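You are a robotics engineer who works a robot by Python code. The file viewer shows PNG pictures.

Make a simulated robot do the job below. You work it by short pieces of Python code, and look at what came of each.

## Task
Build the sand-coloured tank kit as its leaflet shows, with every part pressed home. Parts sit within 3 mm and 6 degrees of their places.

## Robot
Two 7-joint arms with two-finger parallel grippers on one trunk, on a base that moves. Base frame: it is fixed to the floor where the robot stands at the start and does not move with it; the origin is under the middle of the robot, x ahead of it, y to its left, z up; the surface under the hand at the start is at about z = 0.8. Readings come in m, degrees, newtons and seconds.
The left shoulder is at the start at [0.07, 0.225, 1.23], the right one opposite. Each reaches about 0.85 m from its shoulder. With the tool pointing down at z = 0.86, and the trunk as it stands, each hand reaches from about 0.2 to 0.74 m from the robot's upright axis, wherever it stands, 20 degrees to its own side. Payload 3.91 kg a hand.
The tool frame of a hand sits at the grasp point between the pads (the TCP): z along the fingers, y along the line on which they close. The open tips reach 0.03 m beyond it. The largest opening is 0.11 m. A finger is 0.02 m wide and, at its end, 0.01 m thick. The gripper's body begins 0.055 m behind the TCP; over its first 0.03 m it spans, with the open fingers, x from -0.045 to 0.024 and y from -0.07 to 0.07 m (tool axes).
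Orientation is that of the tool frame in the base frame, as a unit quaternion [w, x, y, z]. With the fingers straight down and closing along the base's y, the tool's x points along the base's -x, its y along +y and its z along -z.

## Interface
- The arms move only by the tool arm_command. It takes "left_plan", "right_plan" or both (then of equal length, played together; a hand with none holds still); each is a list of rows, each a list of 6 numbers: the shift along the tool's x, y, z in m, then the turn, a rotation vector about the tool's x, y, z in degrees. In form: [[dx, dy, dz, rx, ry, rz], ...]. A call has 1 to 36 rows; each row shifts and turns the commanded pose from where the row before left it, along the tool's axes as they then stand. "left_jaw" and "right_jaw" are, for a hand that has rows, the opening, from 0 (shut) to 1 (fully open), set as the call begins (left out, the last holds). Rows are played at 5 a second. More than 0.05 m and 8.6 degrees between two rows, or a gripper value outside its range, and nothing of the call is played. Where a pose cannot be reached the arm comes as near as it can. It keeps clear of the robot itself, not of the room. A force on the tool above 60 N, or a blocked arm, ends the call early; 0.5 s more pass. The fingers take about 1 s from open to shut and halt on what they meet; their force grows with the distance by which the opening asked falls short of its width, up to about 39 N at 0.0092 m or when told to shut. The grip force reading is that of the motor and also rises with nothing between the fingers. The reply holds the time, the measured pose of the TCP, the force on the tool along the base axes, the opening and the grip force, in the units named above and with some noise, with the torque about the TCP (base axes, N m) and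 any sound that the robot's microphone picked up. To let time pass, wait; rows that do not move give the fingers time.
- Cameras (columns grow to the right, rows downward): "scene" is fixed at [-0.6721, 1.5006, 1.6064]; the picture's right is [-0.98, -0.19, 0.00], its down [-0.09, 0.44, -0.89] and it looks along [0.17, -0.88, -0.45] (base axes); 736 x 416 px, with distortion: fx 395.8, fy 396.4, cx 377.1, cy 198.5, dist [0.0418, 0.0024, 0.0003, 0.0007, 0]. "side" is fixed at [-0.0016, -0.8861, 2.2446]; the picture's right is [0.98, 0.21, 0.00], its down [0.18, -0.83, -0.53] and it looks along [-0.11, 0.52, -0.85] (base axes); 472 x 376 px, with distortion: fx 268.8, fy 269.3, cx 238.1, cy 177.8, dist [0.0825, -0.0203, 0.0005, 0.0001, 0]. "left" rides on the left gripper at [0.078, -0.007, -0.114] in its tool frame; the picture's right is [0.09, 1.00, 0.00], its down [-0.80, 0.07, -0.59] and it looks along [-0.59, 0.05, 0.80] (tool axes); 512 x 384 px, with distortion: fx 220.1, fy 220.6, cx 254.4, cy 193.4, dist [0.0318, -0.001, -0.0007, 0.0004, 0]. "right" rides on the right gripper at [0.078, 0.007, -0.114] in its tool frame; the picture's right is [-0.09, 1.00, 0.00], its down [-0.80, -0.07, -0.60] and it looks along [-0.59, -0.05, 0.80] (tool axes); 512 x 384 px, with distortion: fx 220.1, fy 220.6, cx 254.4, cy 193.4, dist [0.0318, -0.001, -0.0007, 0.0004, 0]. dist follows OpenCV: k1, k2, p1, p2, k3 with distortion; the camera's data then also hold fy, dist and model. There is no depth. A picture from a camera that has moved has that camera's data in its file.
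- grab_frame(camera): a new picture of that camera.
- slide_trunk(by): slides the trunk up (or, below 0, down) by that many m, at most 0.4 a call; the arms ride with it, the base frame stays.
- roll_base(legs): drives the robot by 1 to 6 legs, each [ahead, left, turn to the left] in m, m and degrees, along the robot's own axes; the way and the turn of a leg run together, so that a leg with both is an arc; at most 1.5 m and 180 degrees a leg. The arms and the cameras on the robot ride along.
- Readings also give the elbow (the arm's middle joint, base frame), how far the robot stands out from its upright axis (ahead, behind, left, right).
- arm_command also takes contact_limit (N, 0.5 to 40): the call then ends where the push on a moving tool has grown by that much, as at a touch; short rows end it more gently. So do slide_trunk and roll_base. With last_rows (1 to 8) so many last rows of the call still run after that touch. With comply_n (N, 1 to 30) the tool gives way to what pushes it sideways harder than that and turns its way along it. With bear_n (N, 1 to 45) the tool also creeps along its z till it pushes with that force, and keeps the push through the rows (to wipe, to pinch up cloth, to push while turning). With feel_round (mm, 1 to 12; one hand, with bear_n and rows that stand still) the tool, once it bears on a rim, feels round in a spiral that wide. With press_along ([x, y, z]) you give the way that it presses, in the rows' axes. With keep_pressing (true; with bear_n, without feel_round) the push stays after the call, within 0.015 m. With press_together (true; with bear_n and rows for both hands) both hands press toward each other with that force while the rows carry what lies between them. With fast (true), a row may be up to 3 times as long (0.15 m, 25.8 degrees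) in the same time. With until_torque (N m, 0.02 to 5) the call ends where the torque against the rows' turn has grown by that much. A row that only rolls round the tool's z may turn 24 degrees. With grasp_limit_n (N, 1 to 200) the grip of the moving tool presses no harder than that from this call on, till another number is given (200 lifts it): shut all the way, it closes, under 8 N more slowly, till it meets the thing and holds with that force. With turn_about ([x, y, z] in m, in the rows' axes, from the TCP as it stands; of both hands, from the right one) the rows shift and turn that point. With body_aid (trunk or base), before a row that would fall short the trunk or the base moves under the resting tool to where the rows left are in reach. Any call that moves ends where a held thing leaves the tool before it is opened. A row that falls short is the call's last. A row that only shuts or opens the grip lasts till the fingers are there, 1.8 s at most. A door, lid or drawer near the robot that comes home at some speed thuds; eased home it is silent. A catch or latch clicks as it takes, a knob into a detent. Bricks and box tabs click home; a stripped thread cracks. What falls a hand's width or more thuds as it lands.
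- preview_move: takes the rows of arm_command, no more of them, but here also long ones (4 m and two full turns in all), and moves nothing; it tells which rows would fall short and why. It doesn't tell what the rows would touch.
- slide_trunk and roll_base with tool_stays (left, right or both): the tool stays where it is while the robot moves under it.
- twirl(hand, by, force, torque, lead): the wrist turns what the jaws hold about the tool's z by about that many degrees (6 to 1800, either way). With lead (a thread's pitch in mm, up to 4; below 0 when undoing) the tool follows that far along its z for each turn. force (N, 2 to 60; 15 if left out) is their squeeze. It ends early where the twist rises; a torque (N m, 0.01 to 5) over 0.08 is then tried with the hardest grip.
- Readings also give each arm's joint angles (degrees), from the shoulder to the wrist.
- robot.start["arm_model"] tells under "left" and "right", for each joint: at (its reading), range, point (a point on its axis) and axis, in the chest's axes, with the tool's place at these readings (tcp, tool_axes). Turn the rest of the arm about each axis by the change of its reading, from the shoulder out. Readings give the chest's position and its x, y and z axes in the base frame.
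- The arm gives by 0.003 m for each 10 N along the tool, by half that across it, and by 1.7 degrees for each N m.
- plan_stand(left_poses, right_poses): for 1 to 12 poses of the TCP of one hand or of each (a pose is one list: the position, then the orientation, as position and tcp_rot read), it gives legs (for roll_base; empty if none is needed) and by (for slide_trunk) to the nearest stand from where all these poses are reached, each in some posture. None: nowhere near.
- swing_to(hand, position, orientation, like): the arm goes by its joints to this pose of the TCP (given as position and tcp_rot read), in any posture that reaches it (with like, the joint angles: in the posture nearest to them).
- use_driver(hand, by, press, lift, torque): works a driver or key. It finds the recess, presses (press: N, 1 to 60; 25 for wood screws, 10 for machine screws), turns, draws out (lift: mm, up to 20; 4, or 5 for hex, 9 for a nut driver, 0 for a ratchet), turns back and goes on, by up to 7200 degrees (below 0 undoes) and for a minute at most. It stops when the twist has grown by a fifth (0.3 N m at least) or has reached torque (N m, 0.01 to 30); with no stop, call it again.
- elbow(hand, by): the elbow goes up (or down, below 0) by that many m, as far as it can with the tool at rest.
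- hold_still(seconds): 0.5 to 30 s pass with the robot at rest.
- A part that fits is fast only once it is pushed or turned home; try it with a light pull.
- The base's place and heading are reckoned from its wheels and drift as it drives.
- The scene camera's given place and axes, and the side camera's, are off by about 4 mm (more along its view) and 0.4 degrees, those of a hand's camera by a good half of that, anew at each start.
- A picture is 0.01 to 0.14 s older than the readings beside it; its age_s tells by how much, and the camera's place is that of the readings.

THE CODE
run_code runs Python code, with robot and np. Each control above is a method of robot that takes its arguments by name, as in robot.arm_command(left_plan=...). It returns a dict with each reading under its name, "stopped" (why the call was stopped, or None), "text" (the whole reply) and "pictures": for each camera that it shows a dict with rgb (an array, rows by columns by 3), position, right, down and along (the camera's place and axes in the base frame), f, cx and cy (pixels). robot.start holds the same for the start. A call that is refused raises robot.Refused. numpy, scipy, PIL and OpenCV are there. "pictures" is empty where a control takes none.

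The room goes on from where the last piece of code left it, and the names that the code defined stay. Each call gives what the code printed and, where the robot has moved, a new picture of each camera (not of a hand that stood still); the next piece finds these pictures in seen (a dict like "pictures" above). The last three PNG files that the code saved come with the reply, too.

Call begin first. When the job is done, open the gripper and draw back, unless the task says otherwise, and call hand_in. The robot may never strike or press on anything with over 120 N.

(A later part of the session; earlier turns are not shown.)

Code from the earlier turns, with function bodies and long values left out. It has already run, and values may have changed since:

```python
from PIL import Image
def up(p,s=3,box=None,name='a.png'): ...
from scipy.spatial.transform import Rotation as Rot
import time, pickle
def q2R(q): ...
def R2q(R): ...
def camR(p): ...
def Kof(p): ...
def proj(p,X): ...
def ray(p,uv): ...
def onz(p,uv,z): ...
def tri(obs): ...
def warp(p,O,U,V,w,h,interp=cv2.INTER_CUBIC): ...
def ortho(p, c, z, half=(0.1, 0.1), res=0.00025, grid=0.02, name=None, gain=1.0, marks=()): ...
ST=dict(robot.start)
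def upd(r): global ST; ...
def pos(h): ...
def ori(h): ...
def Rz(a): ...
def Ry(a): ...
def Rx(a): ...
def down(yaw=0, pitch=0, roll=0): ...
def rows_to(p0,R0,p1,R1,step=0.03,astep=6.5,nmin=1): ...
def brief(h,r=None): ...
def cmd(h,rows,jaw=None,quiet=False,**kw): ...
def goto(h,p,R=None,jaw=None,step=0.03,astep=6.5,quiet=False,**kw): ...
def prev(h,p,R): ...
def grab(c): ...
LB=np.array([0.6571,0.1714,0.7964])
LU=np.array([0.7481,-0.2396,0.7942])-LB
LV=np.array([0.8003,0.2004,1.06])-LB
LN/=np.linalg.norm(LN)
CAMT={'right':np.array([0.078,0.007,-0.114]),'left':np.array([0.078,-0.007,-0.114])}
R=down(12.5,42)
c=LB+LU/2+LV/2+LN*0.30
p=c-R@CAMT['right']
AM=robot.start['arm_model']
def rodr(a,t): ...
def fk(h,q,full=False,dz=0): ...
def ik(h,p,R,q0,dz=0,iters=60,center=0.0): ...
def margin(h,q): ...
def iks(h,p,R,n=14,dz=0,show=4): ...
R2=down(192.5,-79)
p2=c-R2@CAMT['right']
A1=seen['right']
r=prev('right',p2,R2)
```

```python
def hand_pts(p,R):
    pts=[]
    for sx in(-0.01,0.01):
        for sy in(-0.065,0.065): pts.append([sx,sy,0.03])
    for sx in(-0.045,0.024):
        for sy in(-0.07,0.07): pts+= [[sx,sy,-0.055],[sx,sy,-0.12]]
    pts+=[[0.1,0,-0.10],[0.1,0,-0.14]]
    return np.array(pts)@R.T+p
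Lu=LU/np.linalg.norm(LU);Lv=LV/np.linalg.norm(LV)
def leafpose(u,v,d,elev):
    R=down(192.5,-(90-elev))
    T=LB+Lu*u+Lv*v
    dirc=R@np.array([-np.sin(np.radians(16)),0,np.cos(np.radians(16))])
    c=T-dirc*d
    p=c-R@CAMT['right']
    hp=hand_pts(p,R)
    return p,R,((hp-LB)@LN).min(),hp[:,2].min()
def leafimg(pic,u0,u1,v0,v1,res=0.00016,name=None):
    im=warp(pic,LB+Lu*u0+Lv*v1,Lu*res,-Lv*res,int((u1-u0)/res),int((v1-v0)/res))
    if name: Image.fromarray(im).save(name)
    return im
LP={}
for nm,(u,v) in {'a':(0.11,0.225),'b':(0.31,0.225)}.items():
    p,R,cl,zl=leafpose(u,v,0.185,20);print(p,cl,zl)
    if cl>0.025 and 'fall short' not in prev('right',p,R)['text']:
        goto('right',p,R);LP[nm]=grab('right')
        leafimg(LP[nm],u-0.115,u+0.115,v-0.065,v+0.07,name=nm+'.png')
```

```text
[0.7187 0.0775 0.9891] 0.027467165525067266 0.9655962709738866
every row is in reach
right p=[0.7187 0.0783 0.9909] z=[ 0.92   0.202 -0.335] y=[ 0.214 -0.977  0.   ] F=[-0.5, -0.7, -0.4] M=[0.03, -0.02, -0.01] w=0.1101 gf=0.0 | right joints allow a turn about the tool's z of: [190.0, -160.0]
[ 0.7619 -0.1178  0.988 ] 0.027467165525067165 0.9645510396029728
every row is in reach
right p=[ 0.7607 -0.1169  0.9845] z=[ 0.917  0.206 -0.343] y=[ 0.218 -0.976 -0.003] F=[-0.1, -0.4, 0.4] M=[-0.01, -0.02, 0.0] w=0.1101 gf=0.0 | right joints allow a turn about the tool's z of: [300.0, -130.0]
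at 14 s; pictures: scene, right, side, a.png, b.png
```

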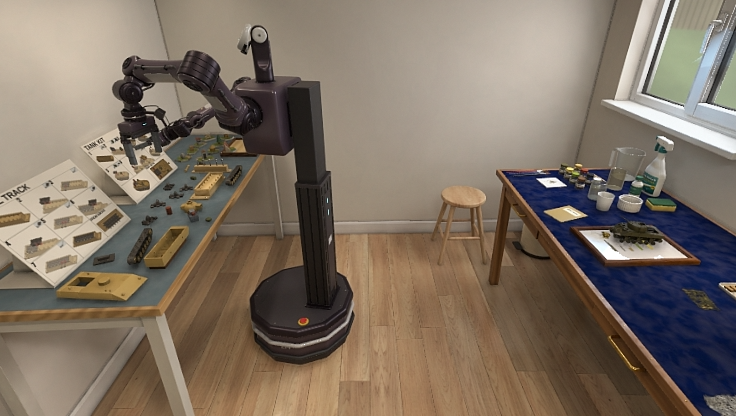

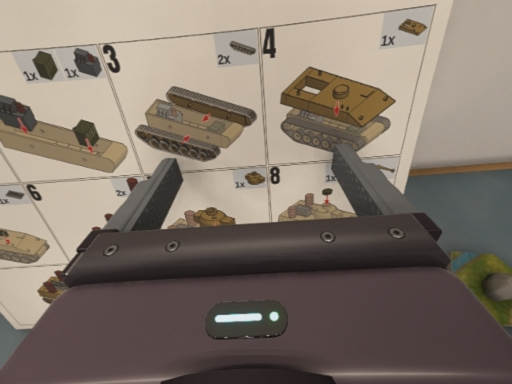

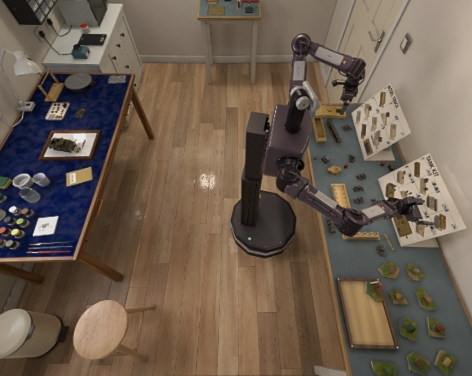

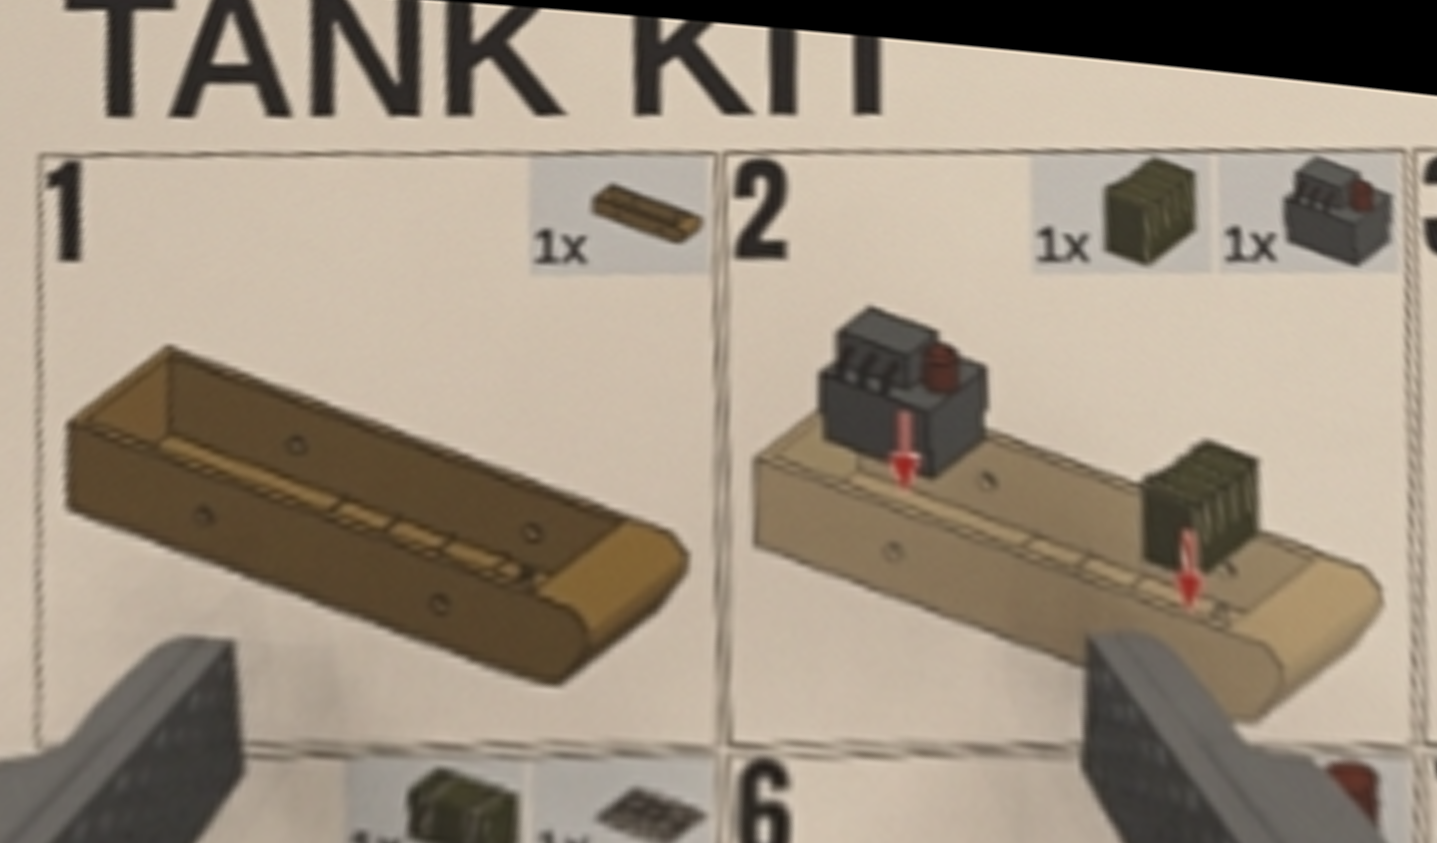

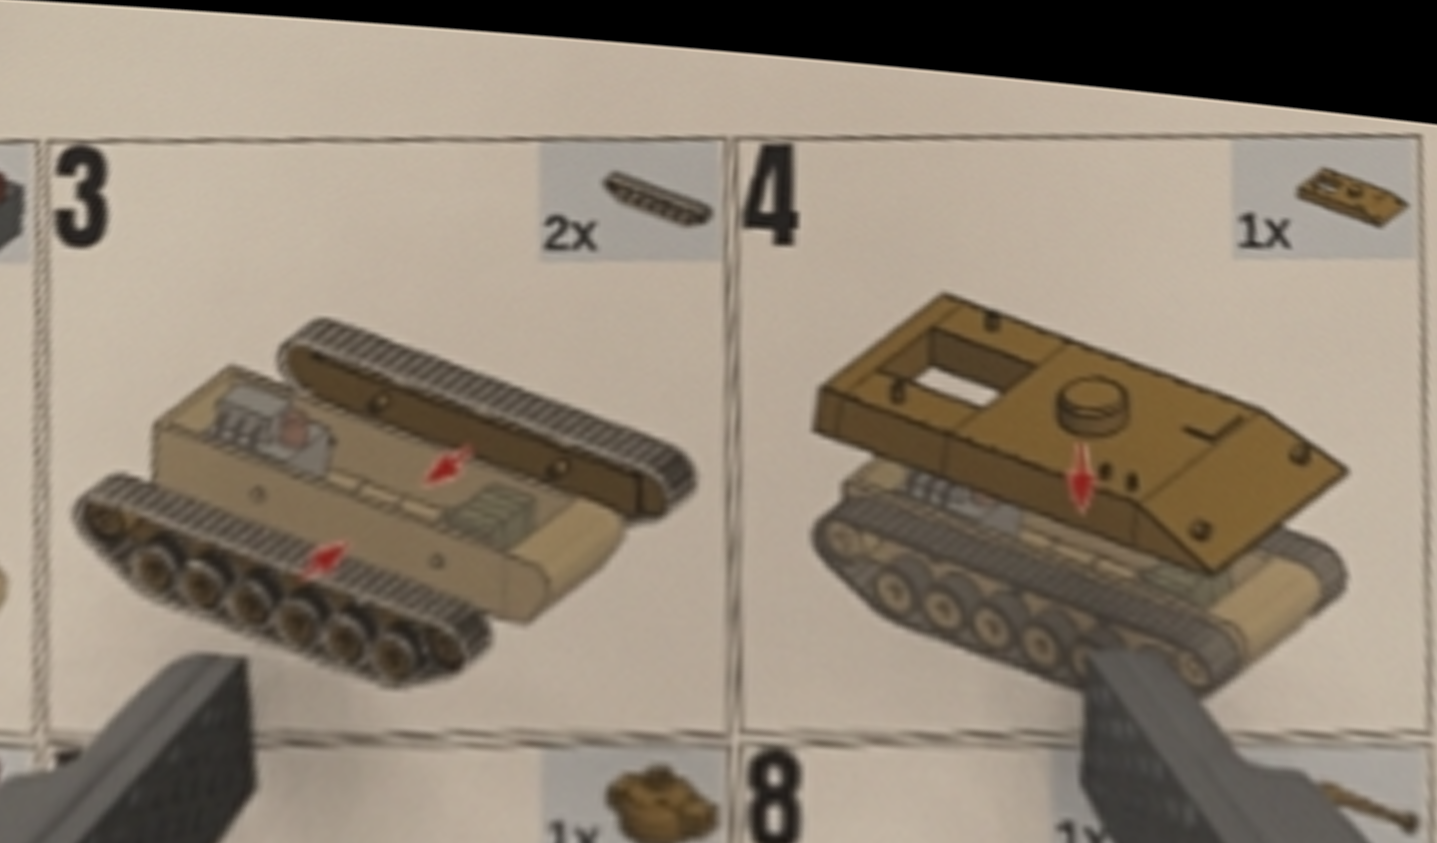

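```python
for nm,(u,v,el) in {'c':(0.31,0.118,24),'d':(0.11,0.118,24)}.items():
    p,R,cl,zl=leafpose(u,v,0.187,el);print(p,cl,zl)
    if cl>0.025 and 'fall short' not in prev('right',p,R)['text']:
        goto('right',p,R);LP[nm]=grab('right')
        leafimg(LP[nm],u-0.115,u+0.115,v-0.04,v+0.065,name=nm+'.png')
```

```text
[ 0.7095 -0.1284  0.9006] 0.03228172627724687 0.8792257035966303
every row is in reach
right p=[ 0.7098 -0.1305  0.9033] z=[ 0.891  0.199 -0.408] y=[ 0.217 -0.976 -0.002] F=[-0.3, 0.4, 0.0] M=[-0.02, 0.01, 0.04] w=0.1101 gf=0.1 | right joints allow a turn about the tool's z of: [330.0, -120.0]
[0.6663 0.0669 0.9016] 0.03228172627724687 0.8802709349675438
every row is in reach
right p=[0.669  0.0668 0.9032] z=[ 0.89   0.2   -0.409] y=[ 0.218 -0.976 -0.003] F=[0.6, 0.2, 0.6] M=[0.04, -0.01, 0.0] w=0.1101 gf=0.1 | right joints allow a turn about the tool's z of: [200.0, -160.0]
at 18 s; pictures: scene, right, side, c.png, d.png
```

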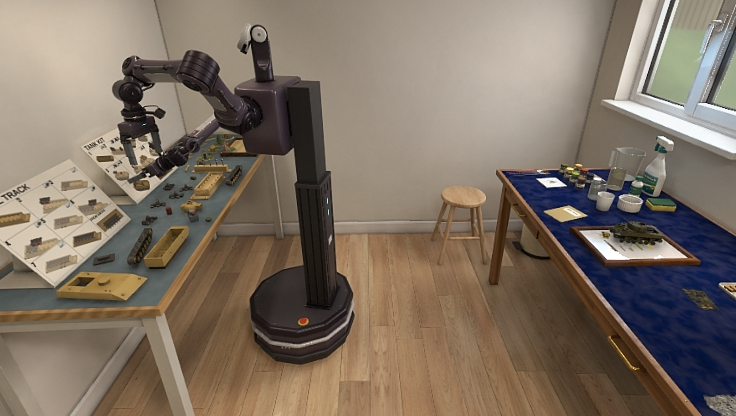

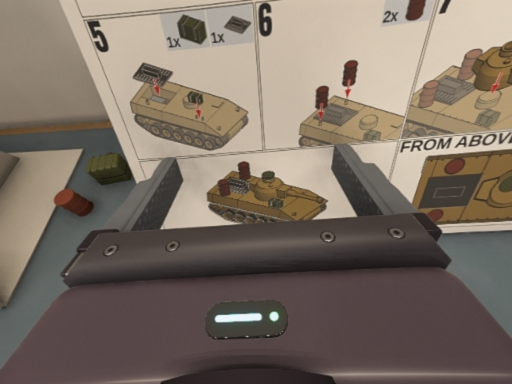

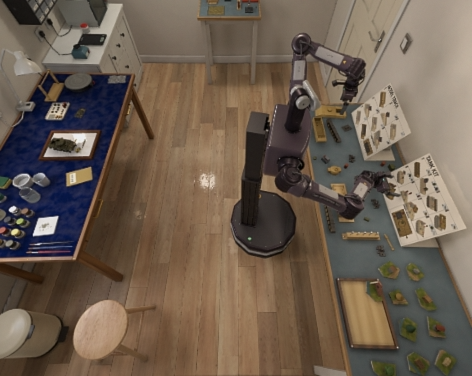

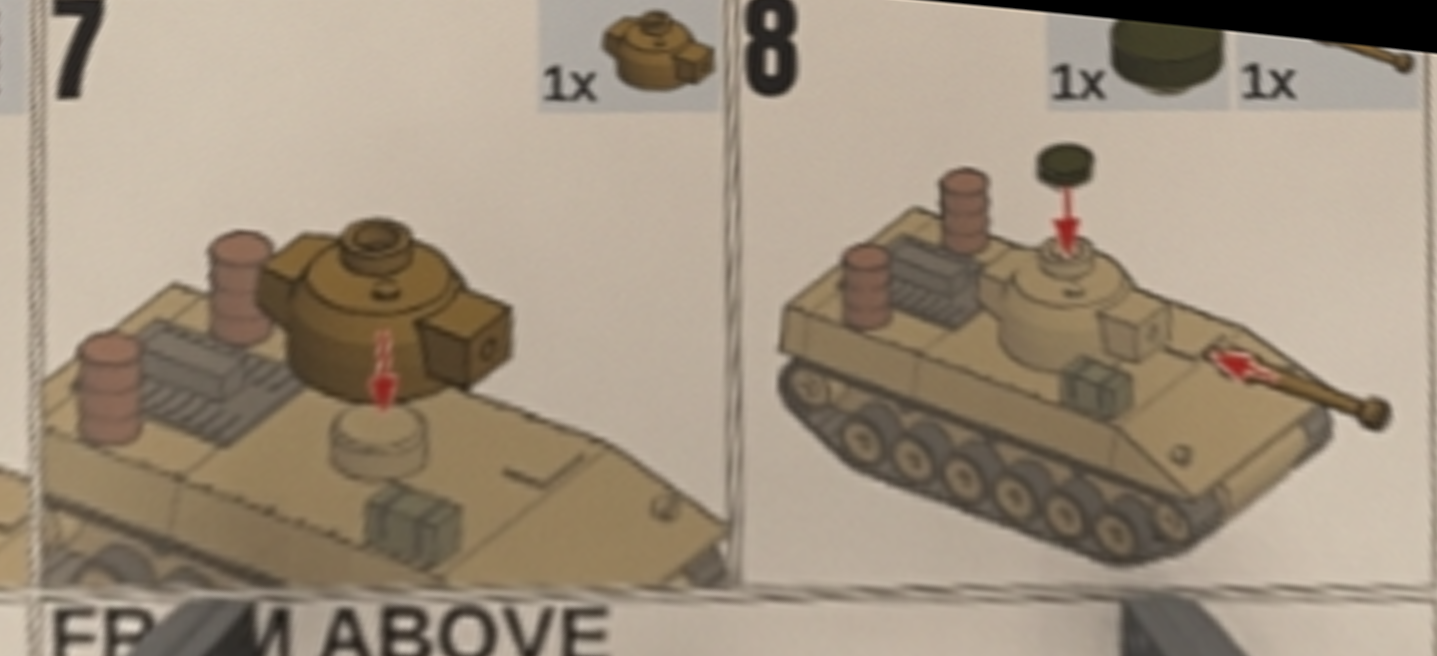

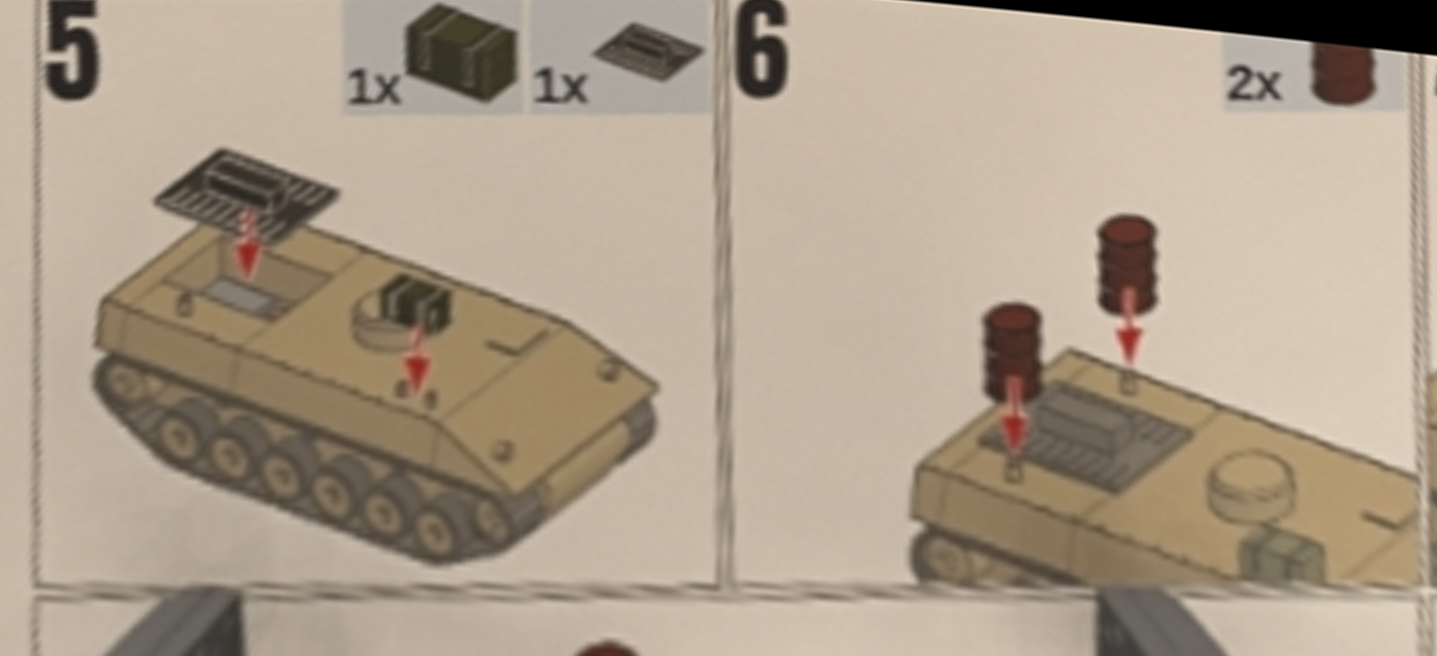

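```python
goto('right',pos('right')+[-0.04,-0.01,0.03],quiet=True)
for nm,(u,v,el) in {'e':(0.11,0.045,45),'f':(0.31,0.045,45)}.items():
    p,R,cl,zl=leafpose(u,v,0.215,el);print(p,cl,zl)
    if cl>0.02 and 'fall short' not in prev('right',p,R)['text']:
        goto('right',p,R);LP[nm]=grab('right')
        leafimg(LP[nm],u-0.115,u+0.115,v-0.05,v+0.055,name=nm+'.png')
```

```text
[0.6238 0.0581 0.8875] 0.06248541368232157 0.8591780380190212
every row is in reach
right p=[0.6246 0.0601 0.8851] z=[ 0.689  0.157 -0.707] y=[ 0.222 -0.975 -0.001] F=[-0.2, 0.1, 0.1] M=[0.0, -0.01, -0.03] w=0.1101 gf=0.0 | right joints allow a turn about the tool's z of: [200.0, -160.0]
[ 0.6671 -0.1372  0.8864] 0.06248541368232157 0.8581328066481076
every row is in reach
right p=[ 0.6651 -0.1381  0.8886] z=[ 0.691  0.144 -0.708] y=[ 0.209 -0.978  0.005] F=[0.0, -0.4, 0.7] M=[0.01, 0.03, -0.01] w=0.1101 gf=0.0 | right joints allow a turn about the tool's z of: [290.0, -130.0]
at 23 s; pictures: scene, right, side, e.png, f.png
```

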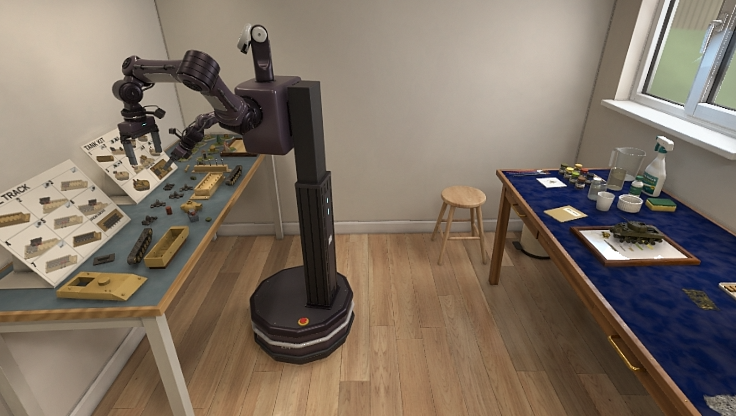

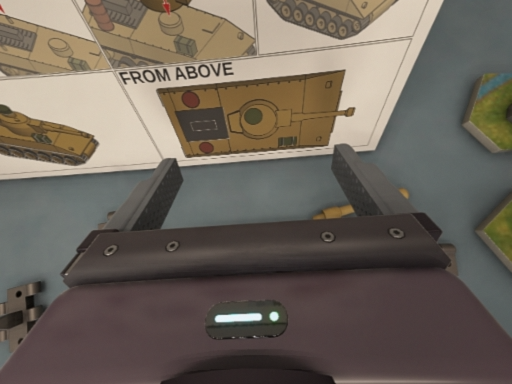

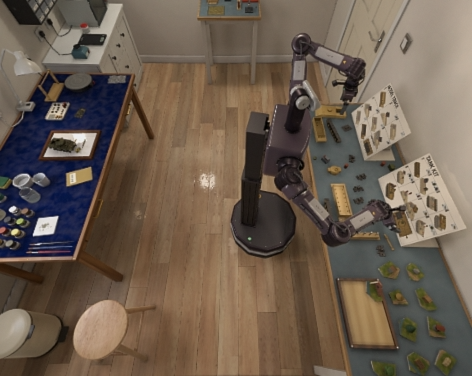

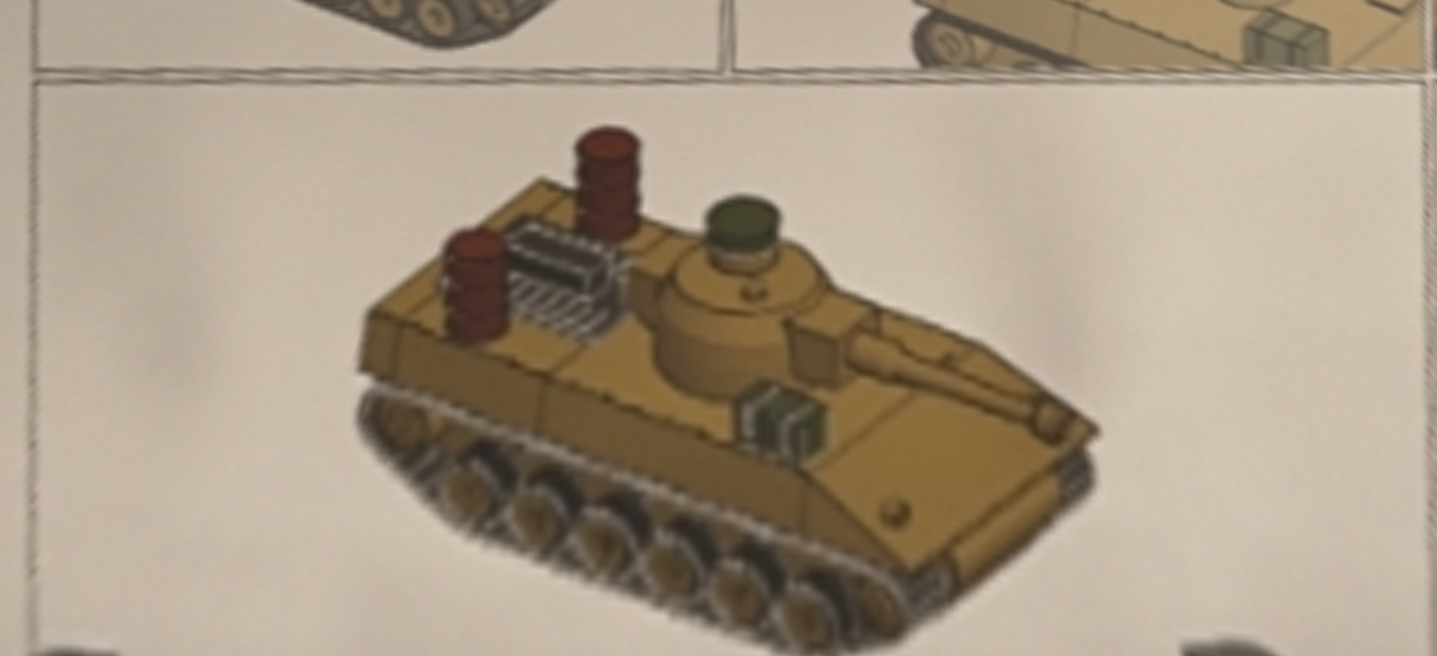

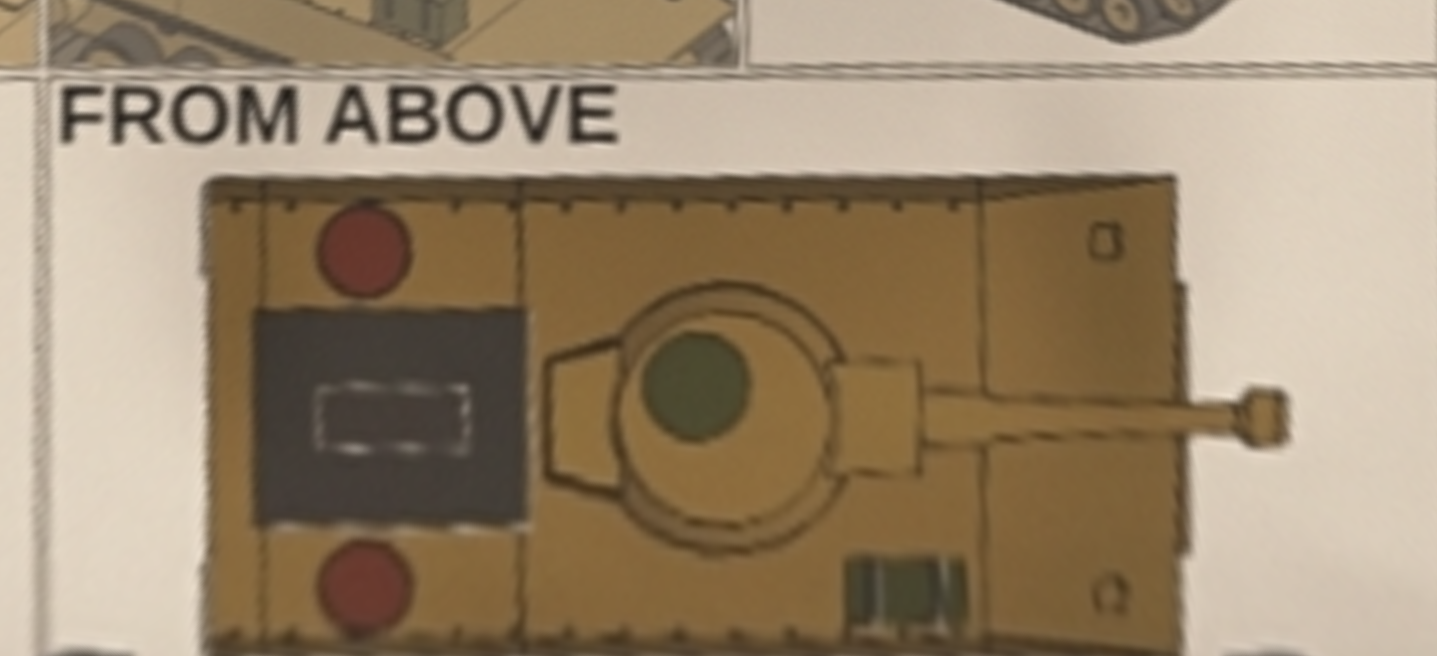

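```python
goto('right',[0.56,-0.13,0.99],down(192.5,-20),quiet=True)
goto('right',[0.45,-0.05,0.96],down(192.5,0))
t0=time.time()
for i in range(8):
    p=grab('right');R=ori('right')
    print(ST['time_s'],pos('right'),ST['right_tcp_rot'],ST['right_joint angles'],R.T@(p['position']-pos('right')),R.T@p['along'],p['age_s'])
print(time.time()-t0)
print(robot.grab_frame(camera='right')['text'])
```

```text
right p=[ 0.4536 -0.049   0.9631] z=[ 0.004 -0.002 -1.   ] y=[ 0.223 -0.975  0.002] F=[-1.1, 0.1, 0.3] M=[0.0, 0.02, 0.0] w=0.1101 gf=0.0 | right joints allow a turn about the tool's z of: [200.0, -170.0]
25.7 [ 0.4536 -0.049   0.9631] [0.001, 0.994, 0.112, 0.002] [106.2, 19.7, -110.2, 100.5, -72.8, 11.9, -23.0] [ 0.0791  0.0066 -0.1142] [-0.5928 -0.0531  0.8036] 0.045
25.7 [ 0.4536 -0.049   0.9631] [0.001, 0.994, 0.112, 0.002] [106.2, 19.7, -110.2, 100.5, -72.8, 11.9, -23.0] [ 0.0791  0.0066 -0.1142] [-0.5928 -0.0531  0.8036] 0.045
25.7 [ 0.4536 -0.049   0.9631] [0.001, 0.994, 0.112, 0.002] [106.2, 19.7, -110.2, 100.5, -72.8, 11.9, -23.0] [ 0.0791  0.0066 -0.1142] [-0.5928 -0.0531  0.8036] 0.045
25.7 [ 0.4536 -0.049   0.9631] [0.001, 0.994, 0.112, 0.002] [106.2, 19.7, -110.2, 100.5, -72.8, 11.9, -23.0] [ 0.0791  0.0066 -0.1142] [-0.5928 -0.0531  0.8036] 0.045
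25.7 [ 0.4536 -0.049   0.9631] [0.001, 0.994, 0.112, 0.002] [106.2, 19.7, -110.2, 100.5, -72.8, 11.9, -23.0] [ 0.0791  0.0066 -0.1142] [-0.5928 -0.0531  0.8036] 0.045
25.7 [ 0.4536 -0.049   0.9631] [0.001, 0.994, 0.112, 0.002] [106.2, 19.7, -110.2, 100.5, -72.8, 11.9, -23.0] [ 0.0791  0.0066 -0.1142] [-0.5928 -0.0531  0.8036] 0.045
25.7 [ 0.4536 -0.049   0.9631] [0.001, 0.994, 0.112, 0.002] [106.2, 19.7, -110.2, 100.5, -72.8, 11.9, -23.0] [ 0.0791  0.0066 -0.1142] [-0.5928 -0.0531  0.8036] 0.045
25.7 [ 0.4536 -0.049   0.9631] [0.001, 0.994, 0.112, 0.002] [106.2, 19.7, -110.2, 100.5, -72.8, 11.9, -23.0] [ 0.0791  0.0066 -0.1142] [-0.5928 -0.0531  0.8036] 0.045
6.8913490772247314
taken
at 26 s; pictures: scene, right, side
```

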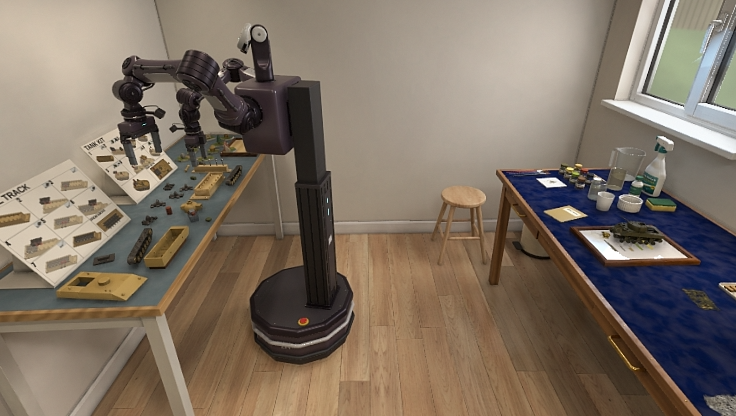

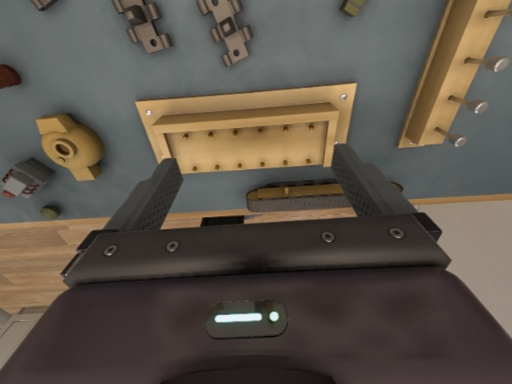

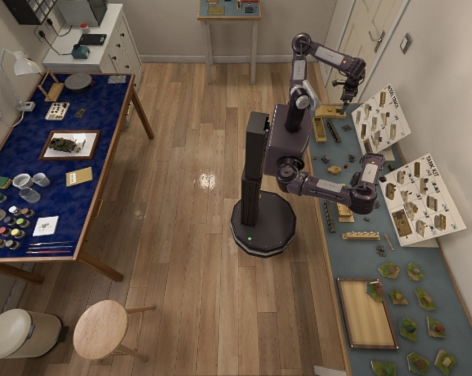

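```python
def hold(t=0.5):
    return upd(robot.hold_still(seconds=t))
t0=time.time()
for i in range(5):
    hold(0.5); p=grab('right');R=ori('right')
    print(ST['time_s'],pos('right'),ST['right_tcp_rot'],ST['right_force'],p['position'],p['along'],p['age_s'])
print(time.time()-t0)
for i in range(3):
    cmd('right',[[0,0,0,0,0,0]]*2)
for i in range(3):
    goto('right',[0.45,-0.05,0.96],down(192.5,0)); hold(0.5); print(pos('right'),ST['right_tcp_rot'],ST['chest position'])
print(time.time()-t0)
```

```text
26.2 [ 0.4547 -0.0473  0.9637] [0.001, 0.994, 0.113, 0.002] [-0.3, -0.2, 0.7] [ 0.5323 -0.0383  1.0766] [-0.5847 -0.082  -0.8071] 0.021
26.7 [ 0.4547 -0.0474  0.9636] [0.001, 0.994, 0.113, 0.002] [-0.3, -0.2, -0.2] [ 0.5323 -0.0384  1.0766] [-0.5847 -0.0819 -0.8071] 0.031
27.2 [ 0.4547 -0.0474  0.9636] [0.001, 0.994, 0.113, 0.002] [0.2, -0.2, 0.2] [ 0.5324 -0.0384  1.0766] [-0.5846 -0.0818 -0.8071] 0.041
27.8 [ 0.4547 -0.0474  0.9636] [0.001, 0.994, 0.113, 0.002] [1.1, 0.6, 0.9] [ 0.5324 -0.0384  1.0766] [-0.5846 -0.0819 -0.8071] 0.017
28.3 [ 0.4547 -0.0474  0.9636] [0.001, 0.994, 0.113, 0.002] [-0.1, -0.6, 0.0] [ 0.5324 -0.0384  1.0766] [-0.5846 -0.0819 -0.8071] 0.026
6.38293981552124
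right p=[ 0.4547 -0.0474  0.9636] z=[ 0.004 -0.002 -1.   ] y=[ 0.224 -0.974  0.002] F=[-0.6, 0.1, 0.7] M=[-0.03, -0.04, -0.01] w=0.1101 gf=0.1 | right joints allow a turn about the tool's z of: [200.0, -170.0]
right p=[ 0.4547 -0.0474  0.9636] z=[ 0.004 -0.002 -1.   ] y=[ 0.224 -0.974  0.002] F=[0.1, 0.5, 0.2] M=[-0.01, -0.02, 0.01] w=0.1101 gf=0.0 | right joints allow a turn about the tool's z of: [200.0, -170.0]
right p=[ 0.4547 -0.0474  0.9636] z=[ 0.004 -0.002 -1.   ] y=[ 0.224 -0.974  0.002] F=[0.1, -0.1, -0.3] M=[-0.01, 0.0, 0.03] w=0.1101 gf=0.0 | right joints allow a turn about the tool's z of: [200.0, -170.0]
right p=[ 0.4487 -0.0509  0.959 ] z=[ 0.002 -0.002 -1.   ] y=[ 0.217 -0.976  0.002] F=[0.1, -0.5, 0.0] M=[0.06, 0.02, -0.01] w=0.1101 gf=0.2 | right joints allow a turn about the tool's z of: [190.0, -170.0]
[ 0.4488 -0.051   0.9591] [0.001, 0.994, 0.109, 0.001] [0.0028, 0.0025, 1.2303]
right p=[ 0.4502 -0.0496  0.9596] z=[-0.007  0.005 -1.   ] y=[ 0.217 -0.976 -0.007] F=[-0.7, -0.6, -1.2] M=[-0.02, -0.01, -0.05] w=0.1101 gf=0.0 | right joints allow a turn about the tool's z of: [190.0, -170.0]
[ 0.45   -0.0496  0.9595] [-0.003, 0.994, 0.109, -0.003] [0.0028, 0.0024, 1.2303]
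right p=[ 0.4502 -0.0498  0.9592] z=[ 0.002 -0.002 -1.   ] y=[ 0.217 -0.976  0.002] F=[0.8, -0.7, -0.1] M=[-0.03, 0.03, 0.02] w=0.1101 gf=0.1 | right joints allow a turn about the tool's z of: [190.0, -170.0]
[ 0.4502 -0.0498  0.9592] [0.001, 0.994, 0.109, 0.001] [0.0028, 0.0025, 1.2303]
11.830758810043335
at 33 s; pictures: scene, right, side
```

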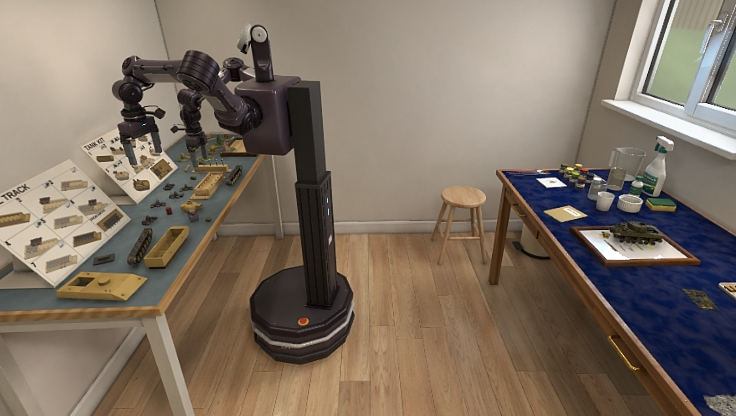

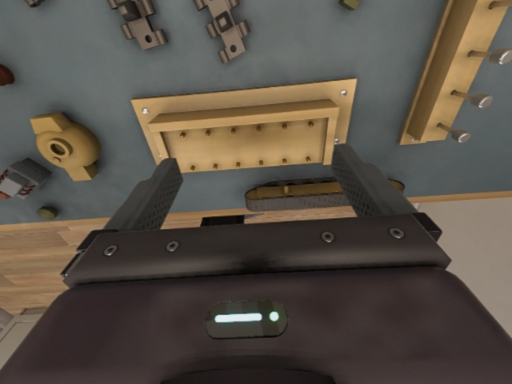

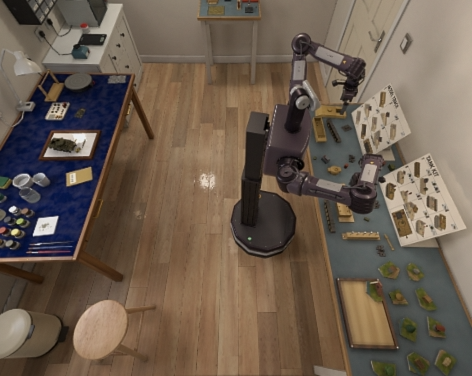

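```python
def snap(h,wait=0.5):
    if wait: hold(wait)
    p=dict(grab(h));p['tp']=pos(h);p['tR']=ori(h);p['hand']=h;p['w']=ST[h+'_grip_width'];p['t']=ST['time_s']
    return p
CAL=[snap('right')]
views=[((0.47,0.02,0.95),150,0,0),((0.47,0.02,0.95),100,0,0),((0.47,0.0,0.95),50,0,0),((0.47,-0.05,1.0),110,20,0),((0.42,0.0,0.95),170,-20,0),((0.52,-0.03,0.95),200,15,0),((0.47,0.02,0.95),240,0,0),((0.47,0.0,0.95),285,0,0),((0.47,0.0,0.95),320,0,0),((0.47,0.0,1.0),260,0,20),((0.5,0.05,1.02),200,0,-15)]
for p,y,pi,ro in views:
    R=down(y,pi,ro)
    if 'fall short' in prev('right',p,R)['text']: continue
    goto('right',p,R,quiet=True);CAL.append(snap('right'))
def sheet(pics,name,cols=3,s=1.0,box=(0,0,512,240)):
    ims=[p['rgb'][box[1]:box[3],box[0]:box[2]] if isinstance(p,dict) else p for p in pics]
    while len(ims)%cols: ims.append(np.zeros_like(ims[0]))
    im=np.vstack([np.hstack(ims[i:i+cols]) for i in range(0,len(ims),cols)])
    up(im,s,None,name)
sheet(CAL,'a.png')
```

```text
every row is in reach
every row is in reach
every row is in reach
every row is in reach
every row is in reach
every row is in reach
every row is in reach
every row is in reach
every row is in reach
every row is in reach
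every row is in reach
at 64 s; pictures: scene, right, side, a.png
```

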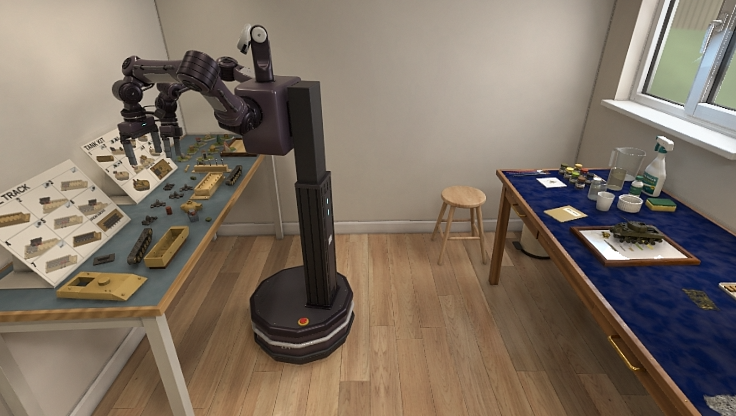

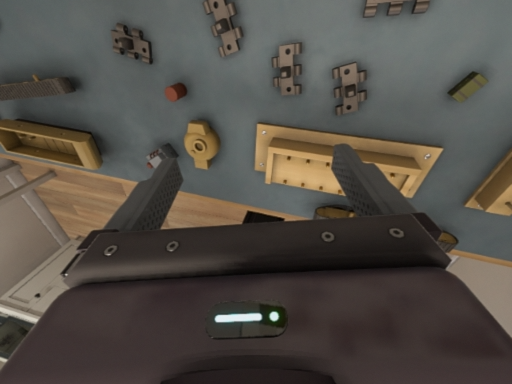

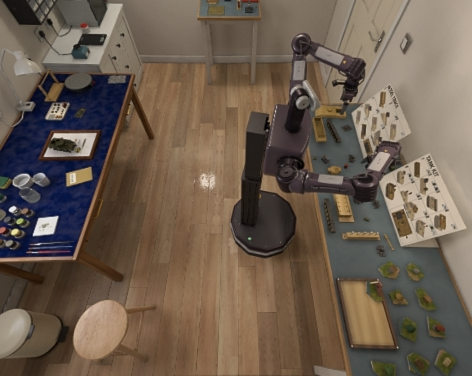

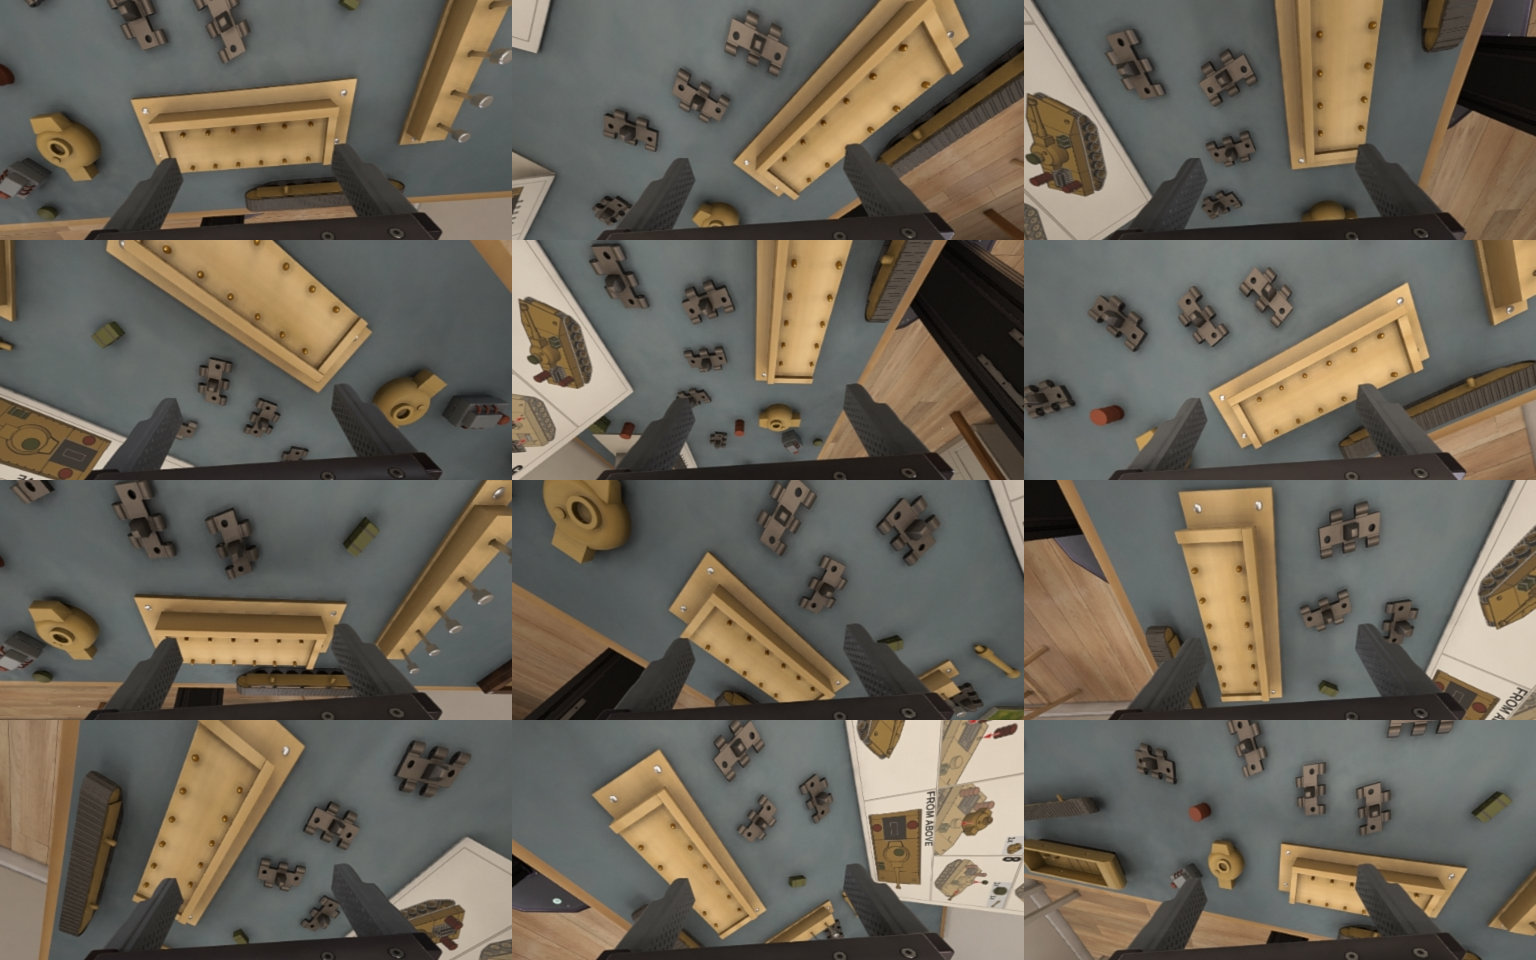

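```python
ims=[ortho(p,(0.56,0.05),0.81,(0.08,0.14),0.0006,0.05) for p in CAL]
sheet(ims,'a.png',3)
ortho(CAL[5],(0.54,0.05),0.81,(0.12,0.16),0.00025,0.02,'b.png')
```

```text
at 64 s; pictures: a.png, b.png
```

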